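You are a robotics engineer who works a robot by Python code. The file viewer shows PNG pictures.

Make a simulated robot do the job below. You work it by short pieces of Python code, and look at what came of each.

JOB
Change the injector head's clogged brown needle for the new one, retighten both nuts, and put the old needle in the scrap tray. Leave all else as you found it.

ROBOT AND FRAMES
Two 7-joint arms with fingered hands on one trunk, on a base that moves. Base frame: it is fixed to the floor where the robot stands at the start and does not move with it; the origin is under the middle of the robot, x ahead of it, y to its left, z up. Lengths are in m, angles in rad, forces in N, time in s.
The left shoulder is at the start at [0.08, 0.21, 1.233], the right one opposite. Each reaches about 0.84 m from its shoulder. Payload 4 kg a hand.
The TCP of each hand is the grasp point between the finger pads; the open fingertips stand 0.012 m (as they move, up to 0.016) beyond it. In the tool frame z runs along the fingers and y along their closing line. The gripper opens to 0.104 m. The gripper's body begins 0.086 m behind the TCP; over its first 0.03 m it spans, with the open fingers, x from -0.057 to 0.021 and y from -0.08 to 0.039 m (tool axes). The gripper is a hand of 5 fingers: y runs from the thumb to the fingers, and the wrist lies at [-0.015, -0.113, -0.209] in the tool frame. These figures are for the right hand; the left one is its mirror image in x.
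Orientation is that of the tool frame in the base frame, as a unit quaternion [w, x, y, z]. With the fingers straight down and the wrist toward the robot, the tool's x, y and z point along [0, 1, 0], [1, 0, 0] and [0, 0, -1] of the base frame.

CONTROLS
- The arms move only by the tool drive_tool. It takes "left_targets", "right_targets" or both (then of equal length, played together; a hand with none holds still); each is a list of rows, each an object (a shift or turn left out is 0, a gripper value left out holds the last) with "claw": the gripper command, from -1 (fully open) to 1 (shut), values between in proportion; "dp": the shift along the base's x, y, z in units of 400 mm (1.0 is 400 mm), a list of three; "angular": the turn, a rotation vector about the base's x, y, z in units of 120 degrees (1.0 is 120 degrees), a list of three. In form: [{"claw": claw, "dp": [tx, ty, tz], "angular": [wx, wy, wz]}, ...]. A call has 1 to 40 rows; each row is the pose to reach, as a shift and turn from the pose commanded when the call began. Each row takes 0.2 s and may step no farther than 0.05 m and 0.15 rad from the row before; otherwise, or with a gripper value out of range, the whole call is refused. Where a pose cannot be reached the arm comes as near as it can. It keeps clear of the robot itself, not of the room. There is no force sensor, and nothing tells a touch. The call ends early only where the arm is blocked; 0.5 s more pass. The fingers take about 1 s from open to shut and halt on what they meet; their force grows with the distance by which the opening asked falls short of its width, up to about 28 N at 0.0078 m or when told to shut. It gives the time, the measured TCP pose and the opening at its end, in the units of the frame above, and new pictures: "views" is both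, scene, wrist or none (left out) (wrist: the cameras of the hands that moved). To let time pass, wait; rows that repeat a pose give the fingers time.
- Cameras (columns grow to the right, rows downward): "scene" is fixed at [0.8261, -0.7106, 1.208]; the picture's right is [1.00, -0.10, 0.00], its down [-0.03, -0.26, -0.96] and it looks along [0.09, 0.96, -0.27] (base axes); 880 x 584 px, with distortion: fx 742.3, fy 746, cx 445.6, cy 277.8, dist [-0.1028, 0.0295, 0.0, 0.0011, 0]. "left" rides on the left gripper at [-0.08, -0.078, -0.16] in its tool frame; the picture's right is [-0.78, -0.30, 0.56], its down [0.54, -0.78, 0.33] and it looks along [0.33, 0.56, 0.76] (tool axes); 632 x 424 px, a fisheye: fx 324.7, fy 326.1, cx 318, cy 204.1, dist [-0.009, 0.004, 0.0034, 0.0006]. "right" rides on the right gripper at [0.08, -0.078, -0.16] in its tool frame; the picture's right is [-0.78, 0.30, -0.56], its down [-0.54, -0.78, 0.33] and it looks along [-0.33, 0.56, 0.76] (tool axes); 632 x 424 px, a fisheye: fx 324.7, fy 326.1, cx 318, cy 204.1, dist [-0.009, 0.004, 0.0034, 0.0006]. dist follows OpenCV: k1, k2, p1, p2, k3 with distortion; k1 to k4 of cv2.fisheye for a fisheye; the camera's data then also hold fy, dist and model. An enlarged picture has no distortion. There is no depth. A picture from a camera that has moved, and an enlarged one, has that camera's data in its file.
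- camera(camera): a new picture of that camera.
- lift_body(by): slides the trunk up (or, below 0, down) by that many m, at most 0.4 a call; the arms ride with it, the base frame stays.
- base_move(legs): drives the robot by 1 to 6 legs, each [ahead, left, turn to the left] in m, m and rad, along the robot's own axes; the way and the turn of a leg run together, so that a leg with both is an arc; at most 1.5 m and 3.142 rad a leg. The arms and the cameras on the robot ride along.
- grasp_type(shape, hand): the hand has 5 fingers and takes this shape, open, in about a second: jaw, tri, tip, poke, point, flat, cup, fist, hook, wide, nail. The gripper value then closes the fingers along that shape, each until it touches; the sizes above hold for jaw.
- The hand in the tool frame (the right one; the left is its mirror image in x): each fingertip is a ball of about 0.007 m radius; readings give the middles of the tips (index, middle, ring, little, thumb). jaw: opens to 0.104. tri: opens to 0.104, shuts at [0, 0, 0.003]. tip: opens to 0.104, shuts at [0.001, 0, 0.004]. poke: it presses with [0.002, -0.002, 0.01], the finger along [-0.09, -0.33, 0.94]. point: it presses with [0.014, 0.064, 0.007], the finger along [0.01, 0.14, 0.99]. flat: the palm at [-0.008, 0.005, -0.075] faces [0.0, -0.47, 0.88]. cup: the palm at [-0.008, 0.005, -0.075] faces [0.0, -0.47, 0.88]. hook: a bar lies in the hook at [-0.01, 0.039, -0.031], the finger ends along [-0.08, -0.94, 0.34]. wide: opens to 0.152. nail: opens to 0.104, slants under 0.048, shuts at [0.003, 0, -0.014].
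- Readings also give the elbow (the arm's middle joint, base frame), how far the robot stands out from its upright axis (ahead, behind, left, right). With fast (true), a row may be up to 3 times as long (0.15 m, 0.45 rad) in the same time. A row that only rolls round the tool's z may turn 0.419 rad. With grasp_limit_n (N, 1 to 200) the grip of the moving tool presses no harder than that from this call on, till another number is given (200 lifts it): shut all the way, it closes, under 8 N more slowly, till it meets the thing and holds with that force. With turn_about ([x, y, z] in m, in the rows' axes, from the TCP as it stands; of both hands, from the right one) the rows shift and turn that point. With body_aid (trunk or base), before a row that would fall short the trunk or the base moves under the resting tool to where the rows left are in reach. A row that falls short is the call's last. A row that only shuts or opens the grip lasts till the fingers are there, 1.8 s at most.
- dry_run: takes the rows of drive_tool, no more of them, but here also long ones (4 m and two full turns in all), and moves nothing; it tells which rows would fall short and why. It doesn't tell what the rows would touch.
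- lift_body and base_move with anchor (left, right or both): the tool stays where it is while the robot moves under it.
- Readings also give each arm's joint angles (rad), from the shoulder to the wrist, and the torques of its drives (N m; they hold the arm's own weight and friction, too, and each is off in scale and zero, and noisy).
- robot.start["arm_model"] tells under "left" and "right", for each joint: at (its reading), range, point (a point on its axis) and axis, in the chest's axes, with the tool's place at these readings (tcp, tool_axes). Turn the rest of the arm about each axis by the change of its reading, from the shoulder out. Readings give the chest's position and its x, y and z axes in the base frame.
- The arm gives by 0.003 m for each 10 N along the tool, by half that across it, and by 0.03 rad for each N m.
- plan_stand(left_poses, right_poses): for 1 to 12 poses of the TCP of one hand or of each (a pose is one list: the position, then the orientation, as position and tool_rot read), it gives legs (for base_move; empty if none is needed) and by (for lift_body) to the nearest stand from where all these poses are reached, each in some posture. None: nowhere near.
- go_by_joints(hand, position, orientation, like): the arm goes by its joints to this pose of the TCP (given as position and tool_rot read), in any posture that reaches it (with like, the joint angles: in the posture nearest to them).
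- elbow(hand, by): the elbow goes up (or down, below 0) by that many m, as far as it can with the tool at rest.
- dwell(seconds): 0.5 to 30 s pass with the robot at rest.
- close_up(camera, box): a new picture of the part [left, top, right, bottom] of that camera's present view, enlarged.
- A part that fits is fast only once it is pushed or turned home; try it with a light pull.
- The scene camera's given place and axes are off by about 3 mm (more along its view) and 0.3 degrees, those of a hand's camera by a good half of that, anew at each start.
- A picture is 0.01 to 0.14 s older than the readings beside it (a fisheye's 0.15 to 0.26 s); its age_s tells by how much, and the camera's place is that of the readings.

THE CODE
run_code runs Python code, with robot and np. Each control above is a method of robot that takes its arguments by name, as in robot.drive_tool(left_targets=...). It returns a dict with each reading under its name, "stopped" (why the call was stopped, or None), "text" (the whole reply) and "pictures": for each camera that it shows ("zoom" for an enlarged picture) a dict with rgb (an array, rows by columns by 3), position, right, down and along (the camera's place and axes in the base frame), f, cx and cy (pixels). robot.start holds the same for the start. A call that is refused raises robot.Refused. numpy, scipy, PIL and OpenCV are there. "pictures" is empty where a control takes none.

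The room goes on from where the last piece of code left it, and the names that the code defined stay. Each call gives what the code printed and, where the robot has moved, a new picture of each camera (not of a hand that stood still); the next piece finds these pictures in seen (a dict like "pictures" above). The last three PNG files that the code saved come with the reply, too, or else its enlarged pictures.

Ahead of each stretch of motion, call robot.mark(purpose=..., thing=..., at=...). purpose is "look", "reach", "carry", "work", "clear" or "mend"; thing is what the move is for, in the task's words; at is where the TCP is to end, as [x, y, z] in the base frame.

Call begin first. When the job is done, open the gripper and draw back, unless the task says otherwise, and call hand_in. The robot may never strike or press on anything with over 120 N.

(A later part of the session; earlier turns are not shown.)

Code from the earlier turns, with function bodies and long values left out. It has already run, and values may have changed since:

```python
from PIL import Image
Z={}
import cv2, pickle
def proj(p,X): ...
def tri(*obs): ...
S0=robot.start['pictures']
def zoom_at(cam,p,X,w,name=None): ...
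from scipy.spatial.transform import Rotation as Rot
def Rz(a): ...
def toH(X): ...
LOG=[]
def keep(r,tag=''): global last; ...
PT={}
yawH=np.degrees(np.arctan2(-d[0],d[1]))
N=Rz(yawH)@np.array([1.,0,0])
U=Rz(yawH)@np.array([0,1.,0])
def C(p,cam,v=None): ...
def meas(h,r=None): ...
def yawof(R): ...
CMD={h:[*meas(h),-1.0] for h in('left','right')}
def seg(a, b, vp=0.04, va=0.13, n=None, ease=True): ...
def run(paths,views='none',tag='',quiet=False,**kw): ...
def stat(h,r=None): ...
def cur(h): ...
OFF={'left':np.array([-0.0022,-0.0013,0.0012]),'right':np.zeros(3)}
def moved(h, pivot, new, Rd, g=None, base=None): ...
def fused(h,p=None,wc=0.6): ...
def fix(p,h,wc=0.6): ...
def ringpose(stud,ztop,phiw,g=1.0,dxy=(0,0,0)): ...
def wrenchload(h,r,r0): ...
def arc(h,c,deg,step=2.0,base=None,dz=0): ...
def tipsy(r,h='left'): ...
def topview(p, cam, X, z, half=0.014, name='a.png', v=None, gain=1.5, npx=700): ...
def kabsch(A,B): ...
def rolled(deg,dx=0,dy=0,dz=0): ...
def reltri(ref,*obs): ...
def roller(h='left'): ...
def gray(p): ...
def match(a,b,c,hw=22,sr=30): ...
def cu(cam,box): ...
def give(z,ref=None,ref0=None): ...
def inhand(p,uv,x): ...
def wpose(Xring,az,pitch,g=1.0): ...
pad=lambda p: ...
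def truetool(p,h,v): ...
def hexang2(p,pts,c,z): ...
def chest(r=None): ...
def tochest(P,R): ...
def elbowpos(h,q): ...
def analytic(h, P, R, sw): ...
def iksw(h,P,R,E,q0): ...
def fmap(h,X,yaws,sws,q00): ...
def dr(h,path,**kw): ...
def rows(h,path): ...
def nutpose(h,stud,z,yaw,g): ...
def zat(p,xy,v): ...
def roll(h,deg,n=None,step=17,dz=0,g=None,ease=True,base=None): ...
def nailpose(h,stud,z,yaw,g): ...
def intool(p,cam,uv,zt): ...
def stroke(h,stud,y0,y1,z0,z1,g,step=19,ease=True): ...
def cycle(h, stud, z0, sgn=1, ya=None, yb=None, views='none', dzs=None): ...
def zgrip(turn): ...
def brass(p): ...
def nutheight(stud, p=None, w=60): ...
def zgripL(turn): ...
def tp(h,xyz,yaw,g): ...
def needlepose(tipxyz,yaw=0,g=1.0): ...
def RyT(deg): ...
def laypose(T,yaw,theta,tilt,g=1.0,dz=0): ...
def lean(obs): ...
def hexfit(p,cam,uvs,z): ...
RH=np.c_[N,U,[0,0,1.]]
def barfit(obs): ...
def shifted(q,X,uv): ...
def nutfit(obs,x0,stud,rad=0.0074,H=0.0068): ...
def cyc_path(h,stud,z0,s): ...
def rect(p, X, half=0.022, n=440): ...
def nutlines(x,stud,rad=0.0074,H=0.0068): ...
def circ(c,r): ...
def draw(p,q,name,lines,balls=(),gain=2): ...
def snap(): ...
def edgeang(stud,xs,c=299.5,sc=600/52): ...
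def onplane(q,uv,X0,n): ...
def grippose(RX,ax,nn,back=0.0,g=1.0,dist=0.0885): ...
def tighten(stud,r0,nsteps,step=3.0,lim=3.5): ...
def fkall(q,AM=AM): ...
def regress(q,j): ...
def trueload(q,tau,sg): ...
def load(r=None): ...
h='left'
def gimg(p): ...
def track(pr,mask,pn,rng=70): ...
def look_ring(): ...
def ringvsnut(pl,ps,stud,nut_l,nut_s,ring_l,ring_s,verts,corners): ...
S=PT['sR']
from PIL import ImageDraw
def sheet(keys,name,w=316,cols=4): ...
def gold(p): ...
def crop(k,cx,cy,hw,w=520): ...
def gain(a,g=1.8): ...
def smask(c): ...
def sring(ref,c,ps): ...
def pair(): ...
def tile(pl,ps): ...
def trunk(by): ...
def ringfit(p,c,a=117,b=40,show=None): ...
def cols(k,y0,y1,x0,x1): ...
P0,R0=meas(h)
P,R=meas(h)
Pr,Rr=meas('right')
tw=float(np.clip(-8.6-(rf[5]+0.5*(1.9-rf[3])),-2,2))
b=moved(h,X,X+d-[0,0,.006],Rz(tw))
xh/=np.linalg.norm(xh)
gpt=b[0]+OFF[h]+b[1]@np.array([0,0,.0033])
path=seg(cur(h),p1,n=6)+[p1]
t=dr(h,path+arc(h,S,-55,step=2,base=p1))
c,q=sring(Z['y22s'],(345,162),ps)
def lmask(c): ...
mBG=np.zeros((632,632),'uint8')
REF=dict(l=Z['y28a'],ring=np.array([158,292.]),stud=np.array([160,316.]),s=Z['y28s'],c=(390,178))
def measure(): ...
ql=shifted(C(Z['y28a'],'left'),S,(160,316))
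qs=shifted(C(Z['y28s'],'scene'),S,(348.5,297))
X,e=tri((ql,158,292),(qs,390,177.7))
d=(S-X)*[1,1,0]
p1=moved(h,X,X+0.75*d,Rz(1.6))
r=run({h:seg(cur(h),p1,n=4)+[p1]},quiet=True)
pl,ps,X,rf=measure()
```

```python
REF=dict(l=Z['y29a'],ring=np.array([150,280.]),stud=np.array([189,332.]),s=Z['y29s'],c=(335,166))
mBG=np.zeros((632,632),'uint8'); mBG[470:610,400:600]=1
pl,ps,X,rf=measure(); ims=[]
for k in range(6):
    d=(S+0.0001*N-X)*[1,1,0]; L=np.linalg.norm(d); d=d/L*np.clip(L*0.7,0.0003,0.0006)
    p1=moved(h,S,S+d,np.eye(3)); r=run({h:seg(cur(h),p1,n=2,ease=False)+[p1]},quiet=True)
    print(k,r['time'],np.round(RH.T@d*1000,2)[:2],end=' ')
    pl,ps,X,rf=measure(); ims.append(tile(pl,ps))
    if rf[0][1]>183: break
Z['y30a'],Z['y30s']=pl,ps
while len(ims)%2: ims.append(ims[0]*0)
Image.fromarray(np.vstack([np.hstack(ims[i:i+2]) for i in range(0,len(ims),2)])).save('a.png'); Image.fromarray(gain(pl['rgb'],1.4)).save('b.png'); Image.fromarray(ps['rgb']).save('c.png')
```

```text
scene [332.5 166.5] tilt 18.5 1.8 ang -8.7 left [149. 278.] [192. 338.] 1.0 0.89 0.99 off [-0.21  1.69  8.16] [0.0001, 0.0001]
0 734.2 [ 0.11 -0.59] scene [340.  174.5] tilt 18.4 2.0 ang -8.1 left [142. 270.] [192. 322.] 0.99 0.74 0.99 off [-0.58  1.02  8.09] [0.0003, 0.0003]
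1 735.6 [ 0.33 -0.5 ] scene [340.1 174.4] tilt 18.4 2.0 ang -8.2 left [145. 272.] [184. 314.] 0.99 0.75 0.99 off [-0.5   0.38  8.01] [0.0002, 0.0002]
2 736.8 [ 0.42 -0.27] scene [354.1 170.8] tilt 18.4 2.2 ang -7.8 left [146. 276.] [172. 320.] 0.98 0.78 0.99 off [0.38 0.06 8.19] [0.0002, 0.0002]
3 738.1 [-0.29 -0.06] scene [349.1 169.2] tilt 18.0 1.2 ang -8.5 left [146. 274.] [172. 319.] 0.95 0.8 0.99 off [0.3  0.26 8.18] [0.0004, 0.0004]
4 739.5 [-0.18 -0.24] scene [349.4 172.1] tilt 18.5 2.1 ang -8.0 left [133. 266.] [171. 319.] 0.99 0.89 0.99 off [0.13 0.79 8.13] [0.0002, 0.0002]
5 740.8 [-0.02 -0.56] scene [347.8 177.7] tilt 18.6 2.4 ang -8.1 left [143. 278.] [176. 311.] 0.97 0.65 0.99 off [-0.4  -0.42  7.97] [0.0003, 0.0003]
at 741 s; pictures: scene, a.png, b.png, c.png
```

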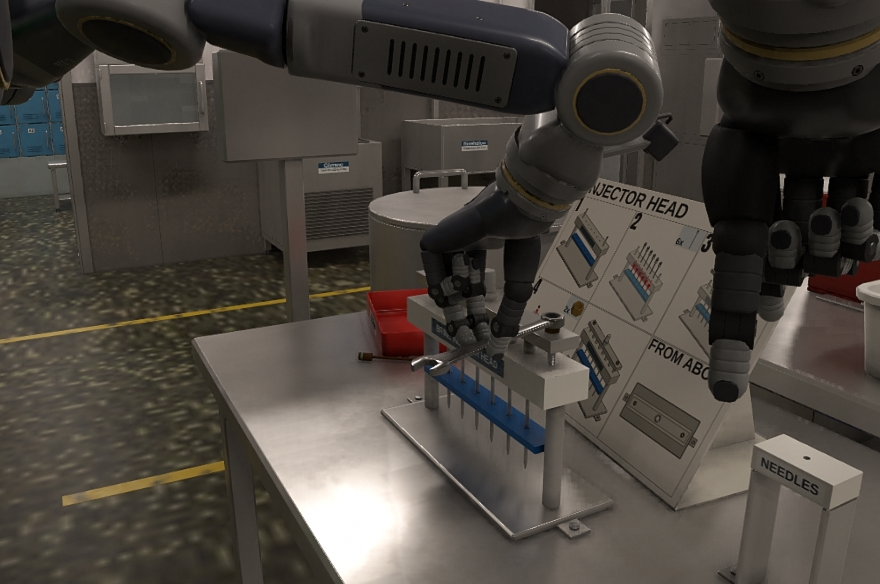

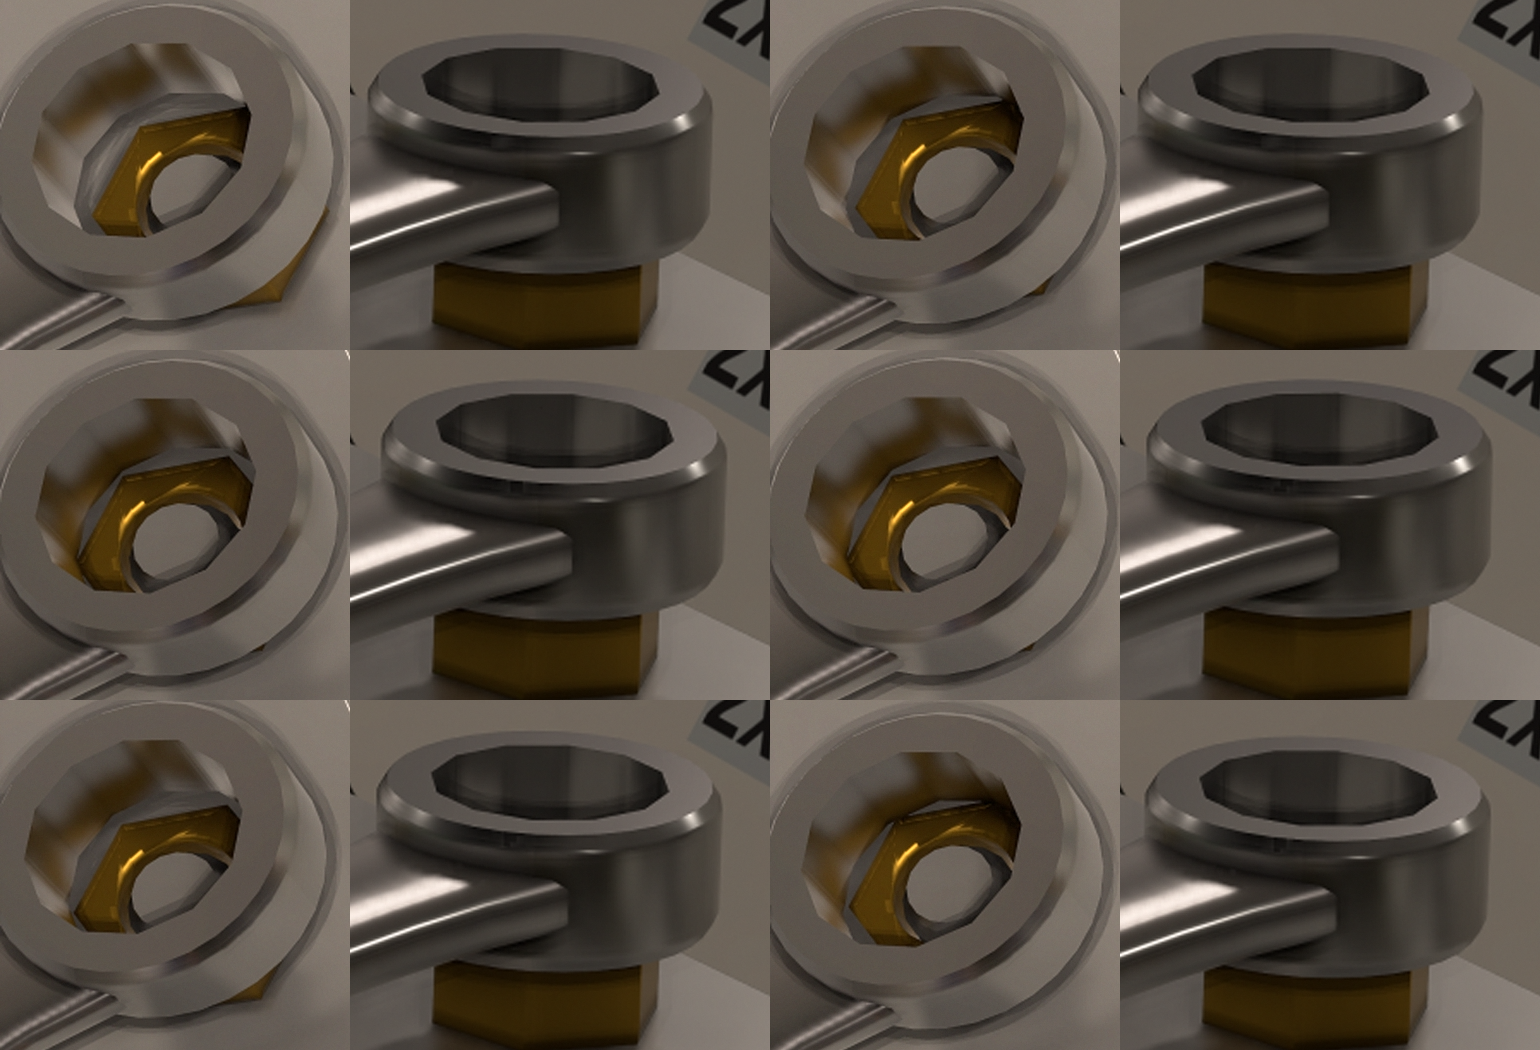

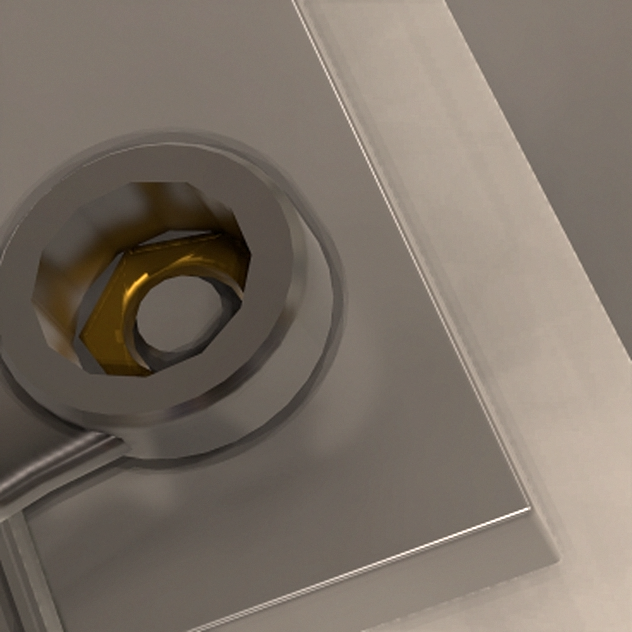

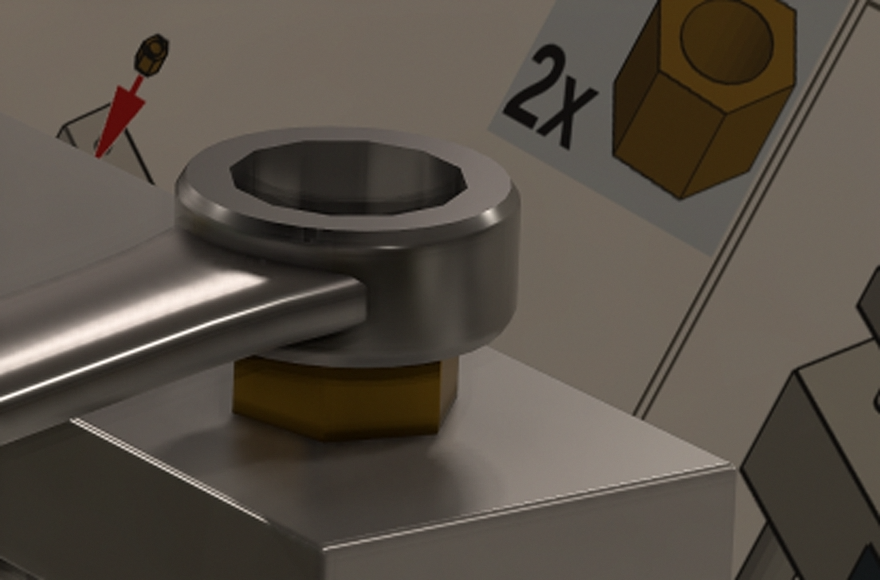

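```python
def ortho(p,cam,X,half=0.03,n=400,z=None):
    q=C(p,cam); g=np.linspace(half,-half,n); A,B=np.meshgrid(g,g)
    uv=proj(q,(X+A[...,None]*U+B[...,None]*N).reshape(-1,3)).reshape(n,n,2).astype('float32')
    return gain(cv2.remap(p['rgb'],uv[...,0],uv[...,1],cv2.INTER_CUBIC),1.5)
L=[('h1l','left','sL'),('h2l','left','sL'),('h2r','right','sL'),('k1r','right','sR'),('k2r','right','sR'),('x7a','left','sL'),('x10a','left','sL'),('y2a','left','sR')]
ims=[]
for k,cam,s in L:
    im=Image.fromarray(ortho(Z[k],cam,PT[s],0.024)); ImageDraw.Draw(im).text((4,4),k,fill=(255,255,0)); ims.append(np.array(im))
Image.fromarray(np.vstack([np.hstack(ims[:4]),np.hstack(ims[4:])])).save('a.png')
sheet(['nL','h1s','h2s','h3s','x7s','x10s'],'b.png',w=520,cols=3)
```

```text
at 741 s; pictures: a.png, b.png
```

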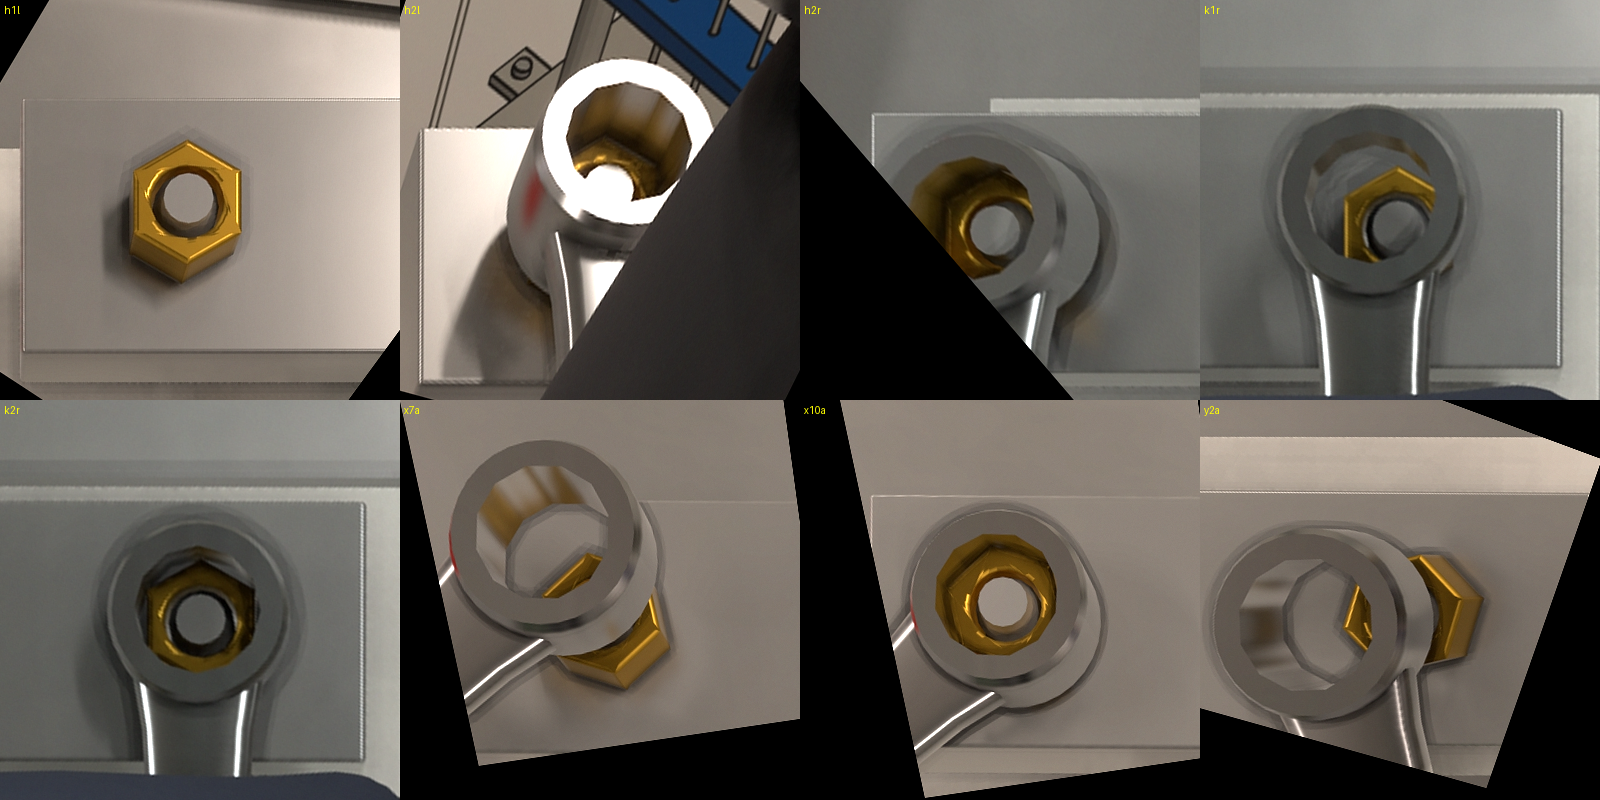

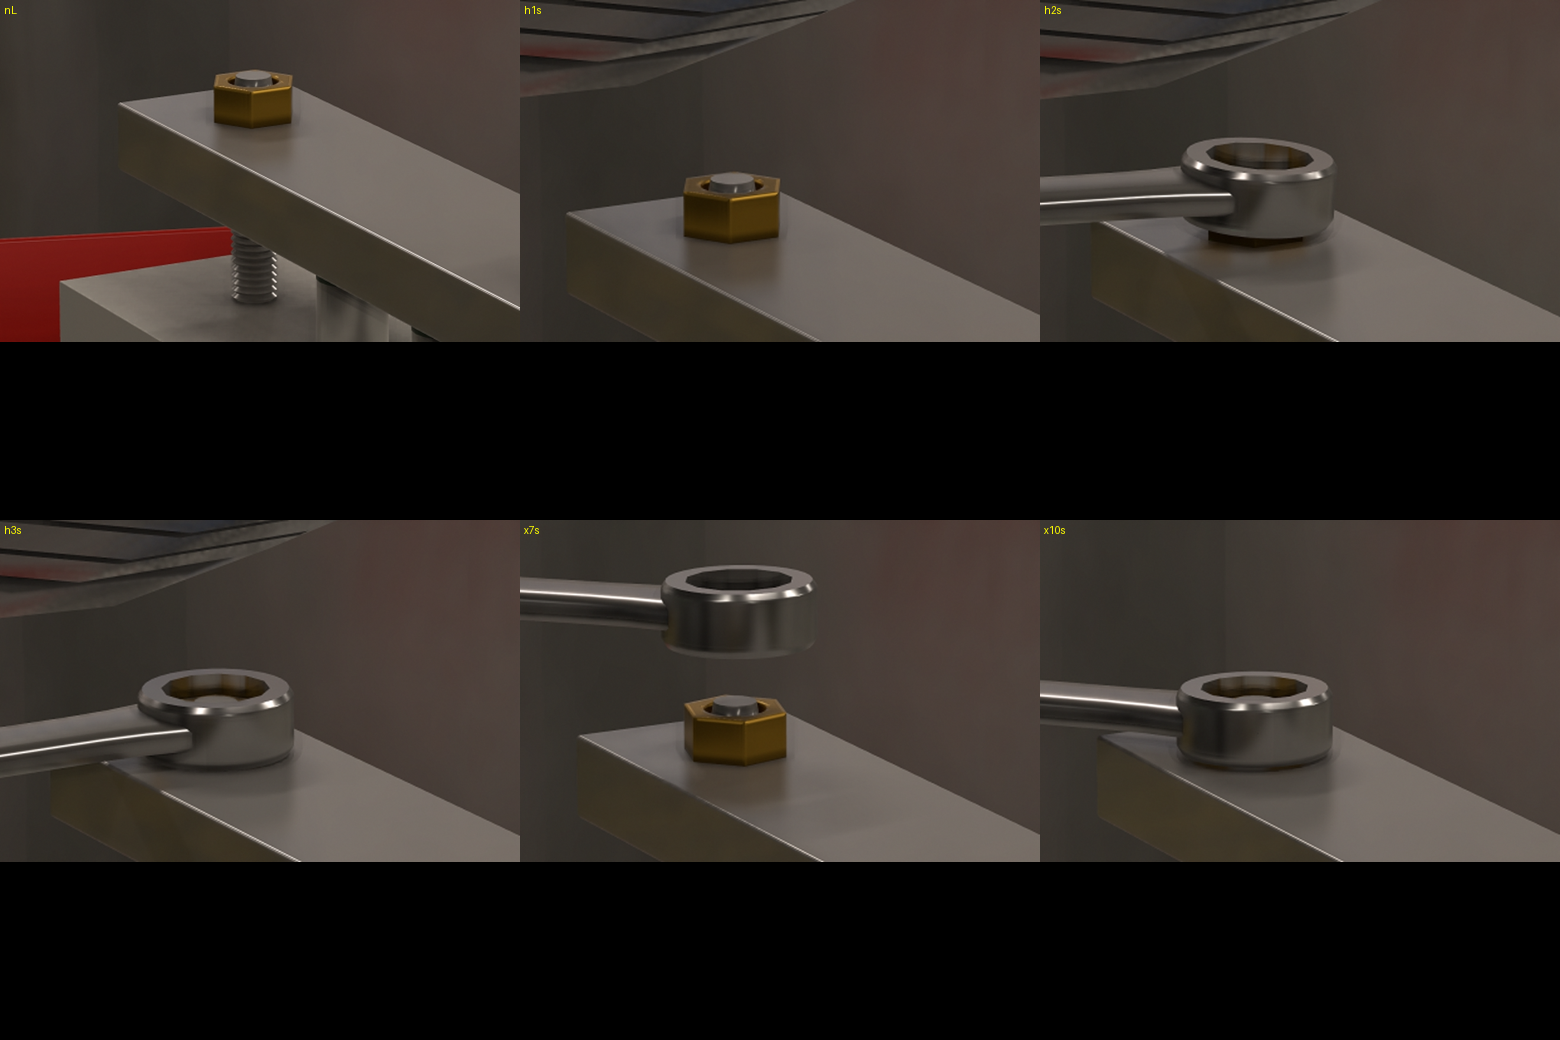

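```python
b=moved(h,S,S+0.0004*N+0.0004*U,np.eye(3))
path=arc(h,S,-30.5,step=3.1,base=b); path=path+[path[-1]]
t=dr(h,path+arc(h,S,-44,step=2,base=path[-1])); print(t)
robot.mark(purpose='work',thing='seat the wrench ring on the right nut',at=[float(x) for x in path[-1][0]])
r=run({h:path}); print(r['left_joint angles'],load())
pl,ps=pair(); Z['y31a'],Z['y31s']=pl,ps
Image.fromarray(gain(pl['rgb'],1.4)).save('a.png'); Image.fromarray(ps['rgb']).save('b.png')
```

```text
every row is in reach
t746.8 left H [-0.0826 -0.0907  0.9935] yawH 70.9 err mm [-0.4 -2.   1.2] deg [ 0.16 -0.5  -0.21] gap 0.0083
[-1.379, 1.513, 1.604, 1.119, -2.178, -1.534, 1.531] [-0.3 -0.2  0.5]
at 747 s; pictures: scene, left, a.png, b.png
```

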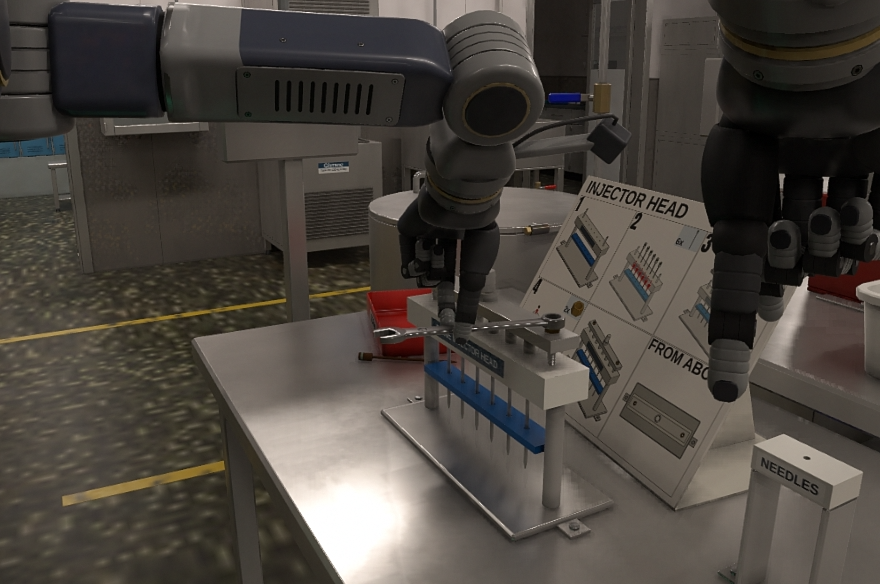

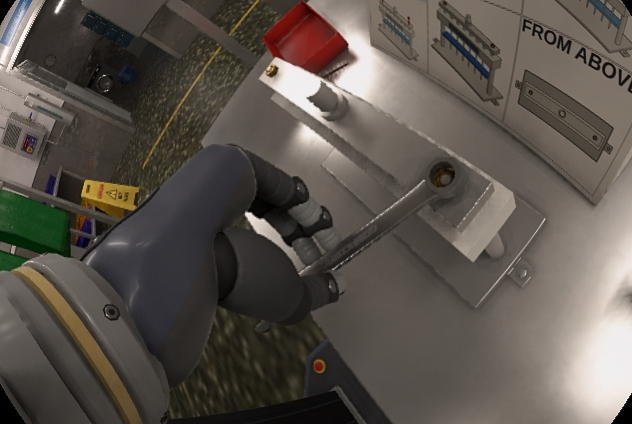

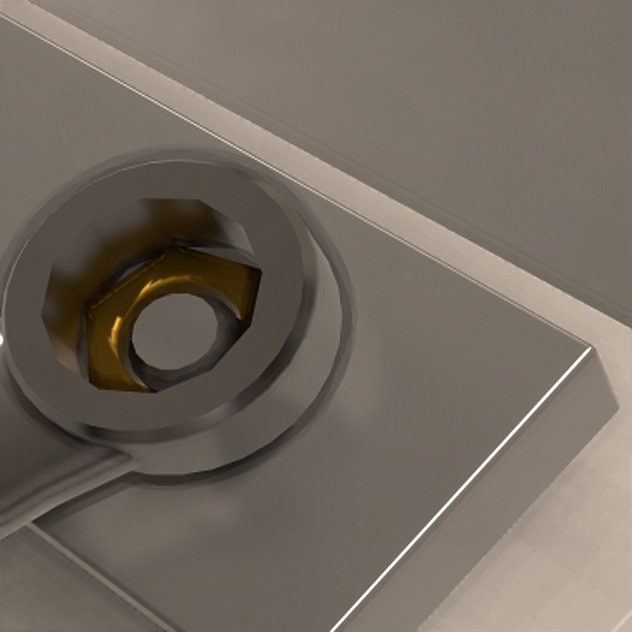

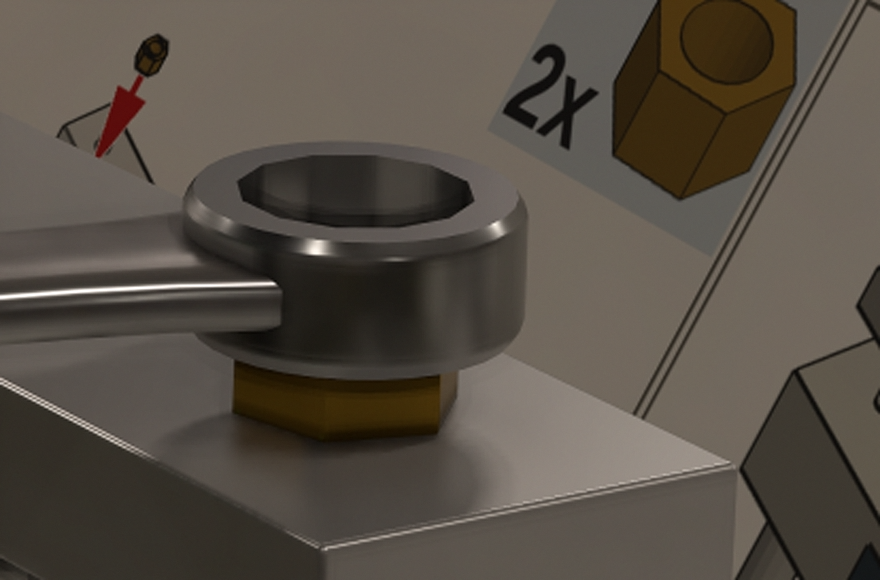

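```python
r=trunk(-0.005); stat(h); print(r['left_fingertips'],load())
pl,ps=pair(); Z['y32a'],Z['y32s']=pl,ps
Image.fromarray(gain(pl['rgb'],1.4)).save('a.png'); Image.fromarray(ps['rgb']).save('b.png')
```

```text
t749.9 left H [-0.0825 -0.0906  0.9889] yawH 70.8 err mm [-0.3 -1.9  1.6] deg [ 0.15 -0.5  -0.32] gap 0.0071
[[-0.0093, 0.0105, 0.0049], [0.0095, 0.0112, 0.0026], [0.025, -0.0039, -0.0668], [0.0366, -0.0055, -0.0706], [0.0011, -0.0127, 0.0044]] [-1.9  0.4  1. ]
at 750 s; pictures: scene, right, left, a.png, b.png
```

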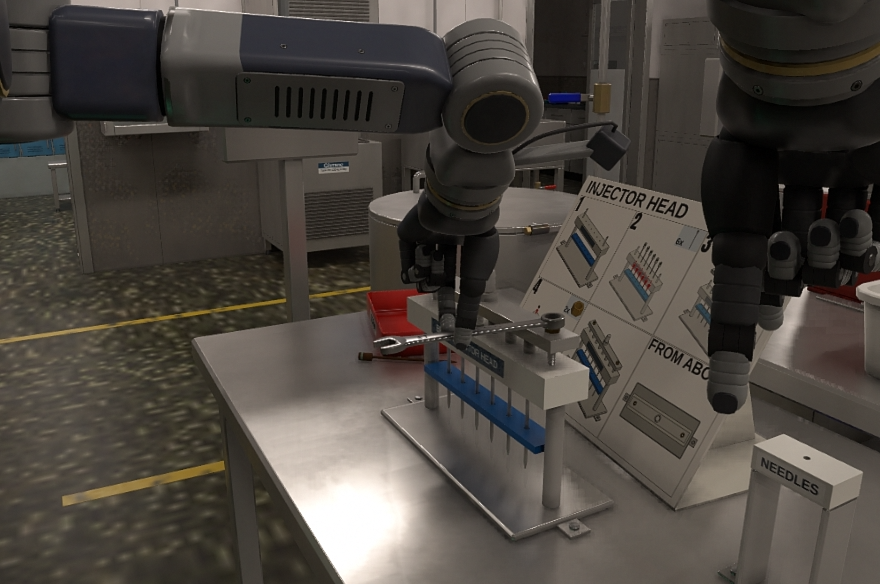

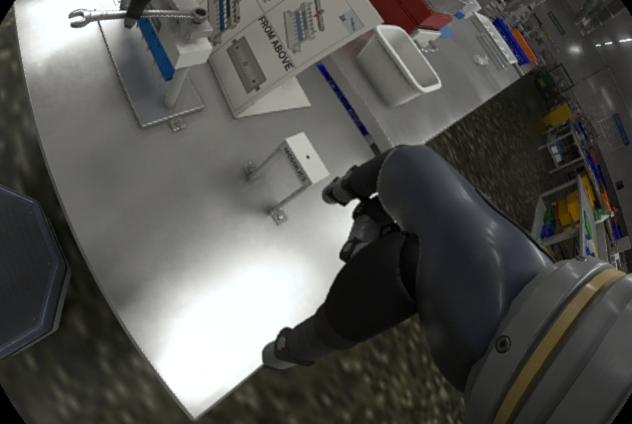

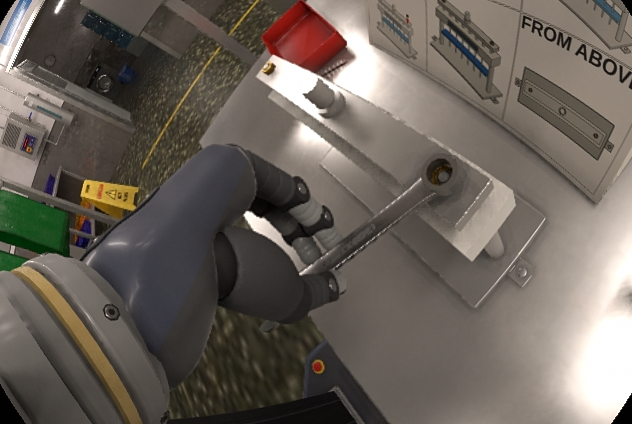

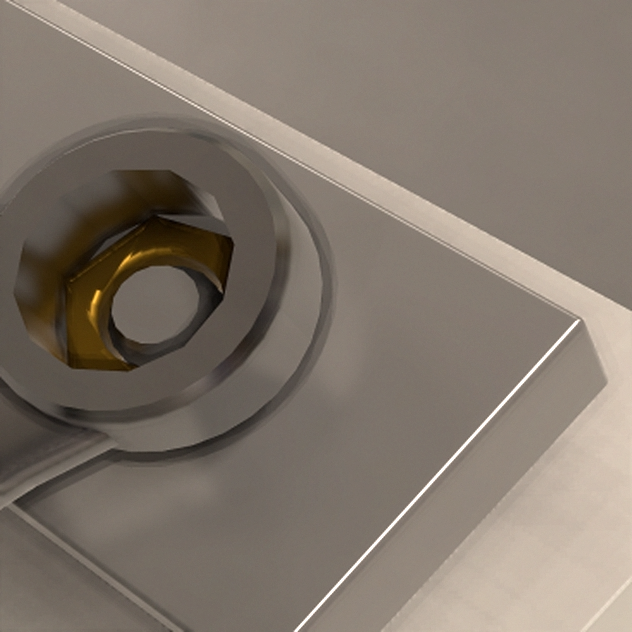

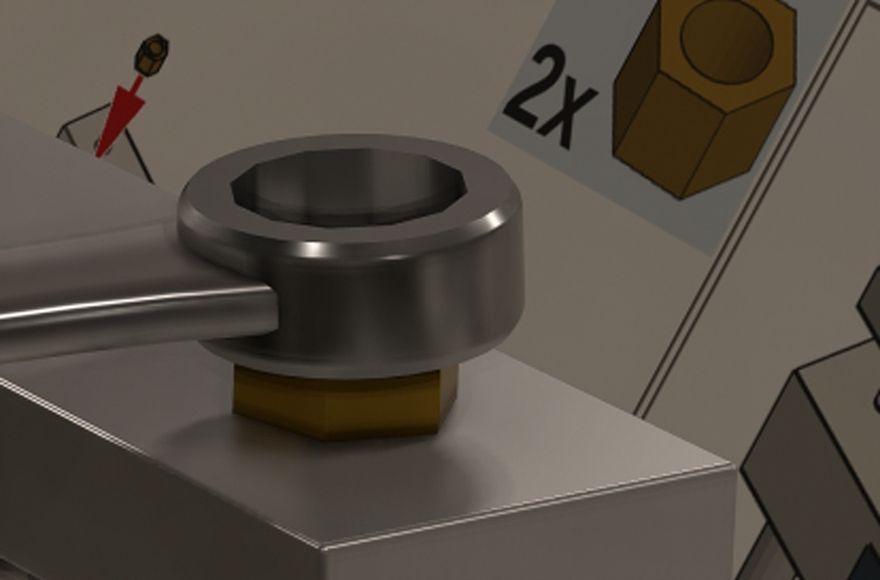

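```python
xh=CMD[h][1][:,0]*[1,1,0]; xh/=np.linalg.norm(xh)
ims=[]
for a in (0.0009,0.0005,0.0005):
    p1=moved(h,S,S+a*xh,np.eye(3)); r=run({h:seg(cur(h),p1,n=2,ease=False)+[p1]},quiet=True)
    pl,ps=pair(); c,q=sring(Z['y32s'],(349,188),ps); print(r['time'],c,q,load()); ims.append(tile(pl,ps))
    if c[1]>215 or load()[0]>0.3: break
Z['y33a'],Z['y33s']=pl,ps
Image.fromarray(gain(pl['rgb'],1.4)).save('a.png'); Image.fromarray(ps['rgb']).save('b.png')
```

```text
753.1 [347. 189.] 0.94 [-0.6  0.3 -0.1]
754.3 [351. 271.] 0.26 [0.1 0.3 0.3]
at 755 s; pictures: scene, a.png, b.png
```

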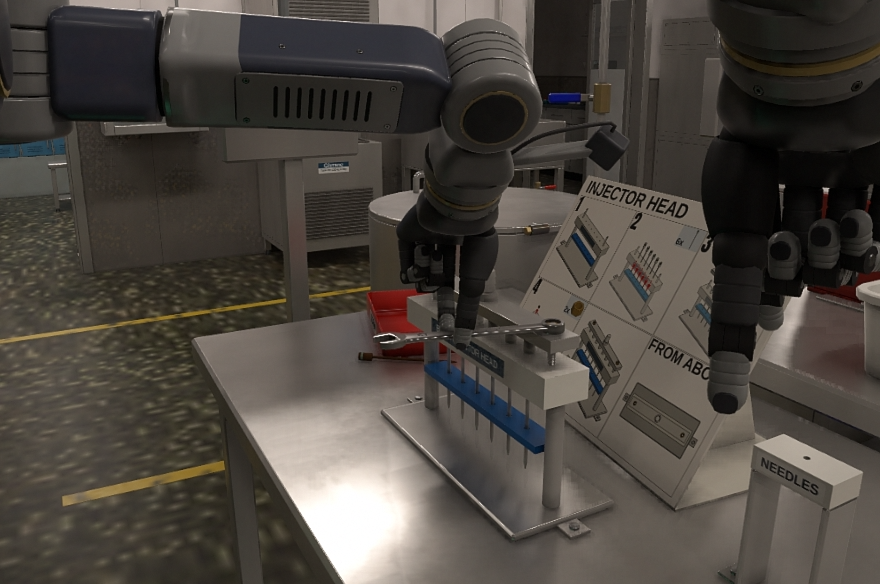

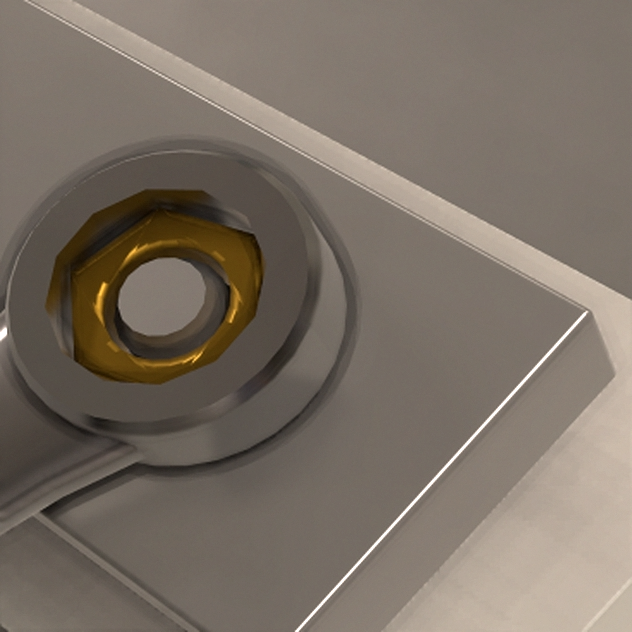

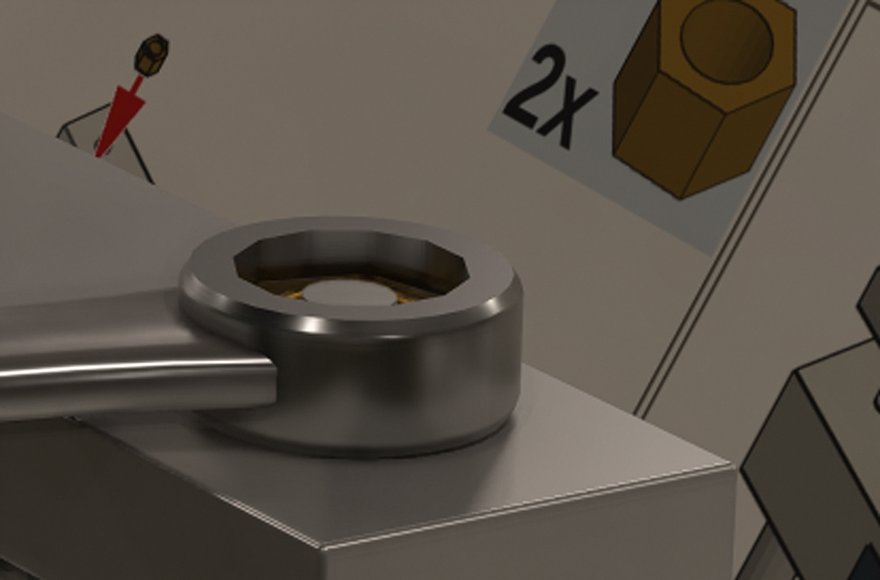

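```python
P,R=meas(h); Cc=S-(P-CMD[h][0]-OFF[h])*[1,1,0]*0.7
robot.mark(purpose='work',thing='tighten the right nut',at=[float(x) for x in arc(h,Cc,-42)[-1][0]])
for deg in (14,10,8):
    r=run({h:arc(h,Cc,-deg,step=2)},quiet=True); P,R=meas(h); t=np.array(r['left_fingertips'])*1000
    print(r['time'],toH(P),'yaw %.1f'%(yawof(R)-yawH),load(),t[[0,1,4],1].round(1),t[[0,1,4],2].round(1),'j7',r['left_joint torques'][6])
    if load()[1]>5.2 or abs(load()[0])>3 or t[4,1]<-18.5: break
Z['y34a']=cu('left',[425,145,495,215]); Z['y34w']=zoom_at('scene',S0['scene'],P+0.02*N+[0,0,0.012],150,'b.png')
Image.fromarray(gain(Z['y34a']['rgb'],1.4)).save('a.png')
Z['y34g']=cu('left',[250,110,430,290]); Image.fromarray(gain(Z['y34g']['rgb'],1.4)).save('c.png')
```

```text
756.4 [-0.0752 -0.0717  0.9905] yaw 56.8 [-1.   2.   1.3] [ 10.5  10.4 -13.9] [4.9 2.4 4.2] j7 -0.02
757.7 [-0.0674 -0.0594  0.991 ] yaw 46.7 [0.6 1.6 0.4] [ 10.5  10.4 -13.9] [4.9 2.4 4.2] j7 -0.06
759.0 [-0.0593 -0.0504  0.9897] yaw 39.1 [0.4 2.2 1.3] [ 10.5   9.9 -13.9] [4.9 2.3 4.2] j7 -0.06
at 760 s; pictures: scene, left, b.png, a.png, c.png
```

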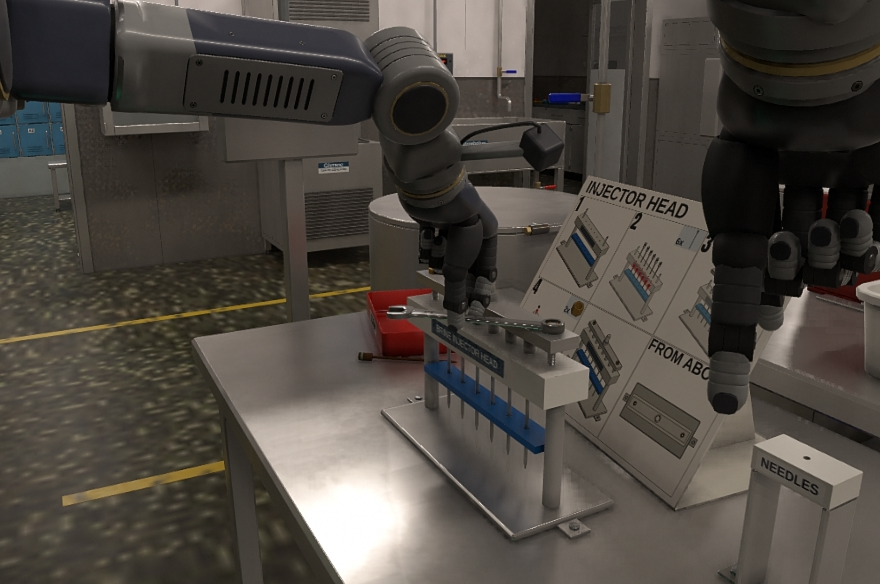

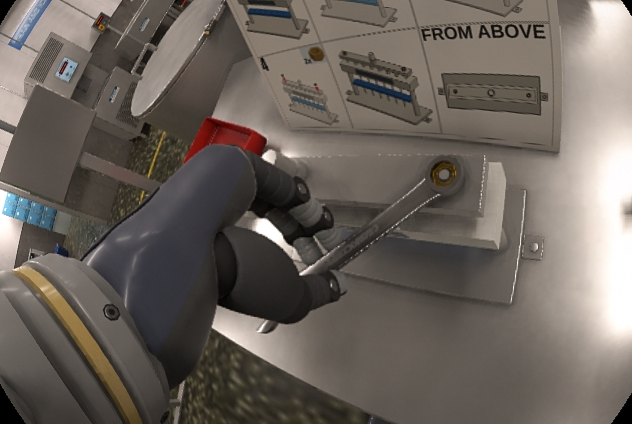

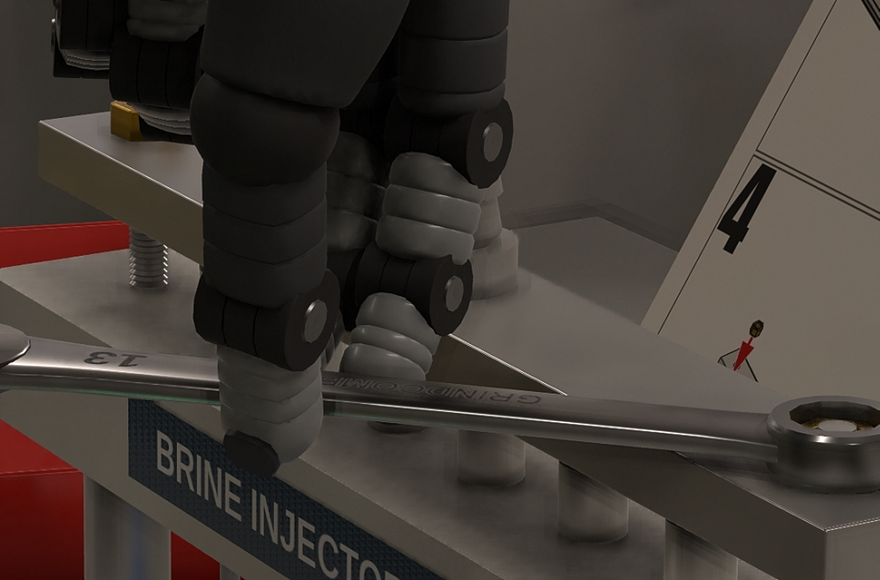

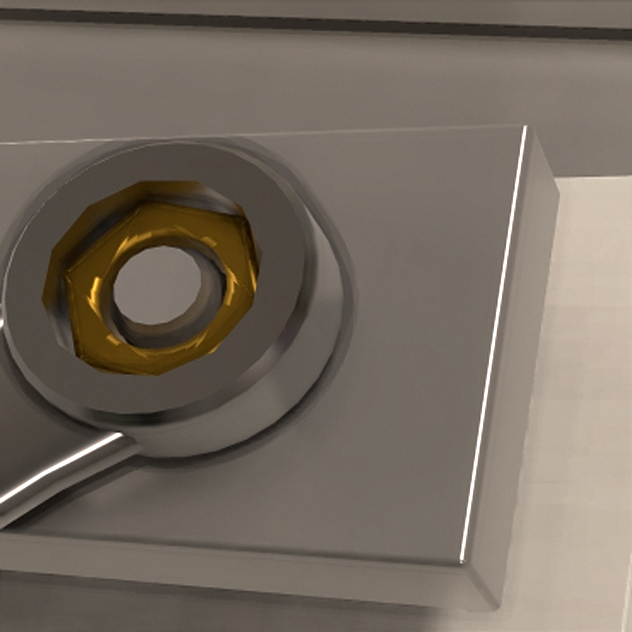

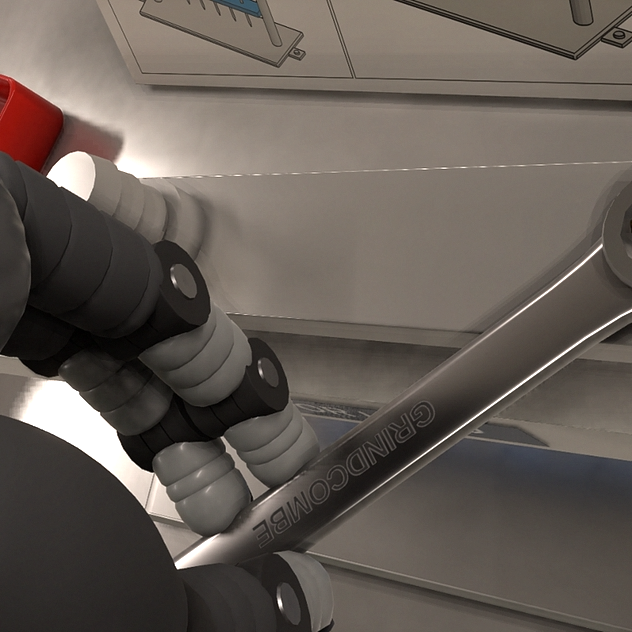

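```python
P,R=fused(h)
ql=C(fix(Z['y34g'],'left'),'left'); qs=C(Z['y34w'],'scene')
J={}
for nm,a,b in [('PIP',(181,281),(492,137)),('DIP',(268,372),(455,291))]:
    X,e=tri((ql,*a),(qs,*b)); J[nm]=R.T@(X-P); print(nm,toH(X),e,J[nm])
for yaw in (39,33,28,25,22,19):
    Pk,Rk,_=arc(h,Cc,yaw-39.1-1e-3)[-1]; Pk=Pk+(P-CMD[h][0]); out=[]
    for dx in (0.008,0.026):
        pts=[(np.array([dx-0.017,0.0105,0.004]),.007),(J['DIP']+[dx,0,0],.0085),(J['PIP']+[dx,0,0],.0095)]
        dmin=[1,1]
        for (a,ra),(b,rb) in zip(pts[:-1],pts[1:]):
            for t in np.linspace(0,1,11):
                n,u,z=toH(Pk+Rk@(a+(b-a)*t)); rr=ra+(rb-ra)*t
                dbar=np.hypot(max(abs(n)-.016,0),max(z-.981,0))-rr
                dbarb=np.hypot(max(np.hypot(n,u)-.0105,0),max(z-1.011,0))-rr
                dmin=[min(dmin[0],dbar),min(dmin[1],dbarb)]
        out.append(np.round(np.array(dmin)*1000,1))
    print(yaw,'index bar,barb',out[0],'middle',out[1])
for tag,r in LOG:
    if 581<r.get('time',0)<604 and 'left_fingertips' in r: print(r['time'],load(r),np.array(r['left_fingertips'])[[0,1,4],1]*1000,r['left_joint torques'])
print(last['left_joint torques'])
```

```text
PIP [-0.0239 -0.0497  1.0226] [0.0012, 0.0012] [-0.0211  0.0265 -0.0351]
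DIP [-0.0323 -0.0523  0.9982] [0.0012, 0.0012] [-0.0194  0.0184 -0.0106]
39 index bar,barb [19.  33.8] middle [29.  31.9]
33 index bar,barb [13. 28.] middle [21.6 23. ]
28 index bar,barb [ 7.9 23.9] middle [15.4 16. ]
25 index bar,barb [ 4.7 21.9] middle [11.5 12. ]
22 index bar,barb [ 1.5 20.3] middle [7.6 8.4]
19 index bar,barb [-1.7 19.1] middle [3.7 5.2]
581.9 [-0.2  0.6  0.5] [ 11.2  10.3 -13.1] [-0.57, 8.11, 0.03, 3.52, -0.66, 0.82, -0.04]
583.9 [-0.6  0.6  0.3] [ 10.3  11.4 -13.1] [-0.45, 8.82, -0.13, 3.46, -0.41, 0.92, -0.06]
584.8 [-0.6  1.4 -0.1] [ 10.3  10.  -14.7] [-0.23, 8.18, -0.11, 3.72, -0.66, 1.14, -0.02]
585.8 [-0.3  1.9  0.9] [ 10.3  10.  -14.7] [0.25, 9.03, -0.1, 3.21, -0.79, 1.07, -0.06]
586.8 [0.3 3.5 1.2] [ 10.3  10.  -14.7] [0.44, 8.35, 0.31, 3.33, -0.72, 1.37, -0.07]
590.6 [0.  2.2 1.2] [ 11.1   9.5 -14.1] [0.34, 8.83, -0.08, 3.2, -0.74, 1.13, -0.08]
591.4 [0.3 3.2 1.3] [ 11.1   9.5 -14.1] [0.16, 8.94, 0.24, 3.26, -0.61, 1.31, -0.07]
592.3 [0.4 2.5 0.4] [ 11.1   9.5 -14.1] [0.36, 9.25, 0.11, 3.55, -0.4, 1.31, -0.08]
593.2 [0.4 3.5 0.9] [ 10.6   9.5 -14.2] [0.46, 9.32, 0.08, 3.41, -0.45, 1.48, -0.07]
597.1 [0.2 2.8 0.1] [ 10.6   9.5 -14.2] [0.09, 9.69, 0.04, 3.69, -0.12, 1.44, -0.05]
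597.9 [-0.1  4.4  0.8] [ 10.6   9.5 -14.2] [-0.31, 9.82, 0.05, 3.47, 0.09, 1.72, -0.04]
598.8 [1.1 4.1 0.6] [ 11.4  10.6 -14.2] [0.26, 10.08, 0.17, 3.56, -0.13, 1.69, -0.09]
599.7 [1.8 5.2 0.9] [ 11.4  10.6 -13.8] [0.38, 10.39, 0.29, 3.51, -0.14, 1.91, -0.11]
600.7 [1.6 4.9 0.4] [ 11.4  10.6 -13.8] [0.05, 10.06, 0.18, 3.84, 0.05, 1.98, -0.09]
601.6 [0.5 5.8 0.9] [ 11.5  10.6 -13.7] [-0.54, 11.0, -0.21, 3.52, 0.48, 2.0, -0.05]
603.7 [ 0.1 -0.1 -0.3] [ 12.1  11.9 -11.7] [-0.26, 10.06, -0.09, 3.93, 0.19, 0.87, -0.07]
[0.52, 9.94, -3.78, 1.0, -1.05, 0.67, -0.06]
at 760 s; pictures: none, as the robot has not moved
```

```python
for deg in (8,7):
    r=run({h:arc(h,Cc,-deg,step=2)},quiet=True); P,R=meas(h); t=np.array(r['left_fingertips'])*1000
    print(r['time'],toH(P),'yaw %.1f'%(yawof(R)-yawH),load(),t[[0,1,4],1].round(1),t[[0,1,4],2].round(1),r['left_joint torques'],r['left_joint angles'])
    if load()[1]>5.4 or abs(load()[0])>3 or t[4,1]<-18.5: break
Z['y35a']=cu('left',[425,145,495,215]); Z['y35w']=zoom_at('scene',S0['scene'],P+0.02*N+[0,0,0.012],150,'b.png')
Image.fromarray(gain(Z['y35a']['rgb'],1.4)).save('a.png')
Z['y35g']=cu('left',[250,110,430,290]); Image.fromarray(gain(Z['y35g']['rgb'],1.4)).save('c.png')
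```

```text
763.4 [-0.0484 -0.0424  0.9896] yaw 30.9 [0.2 2.9 1.9] [ 10.9  11.1 -13.4] [3.8 3.1 4.2] [0.63, 9.81, -3.74, 0.98, -0.96, 0.95, -0.03] [-1.466, 1.574, 1.677, 1.543, -1.984, -0.939, 0.62]
764.7 [-0.0382 -0.0388  0.9894] yaw 23.9 [-0.2  2.8  1.3] [ 10.9  11.1 -12.9] [3.8 3.1 3.2] [0.53, 9.86, -4.04, 0.77, -0.56, 1.12, 0.01] [-1.45, 1.566, 1.674, 1.587, -1.85, -0.869, 0.398]
at 766 s; pictures: scene, left, b.png, a.png, c.png
```

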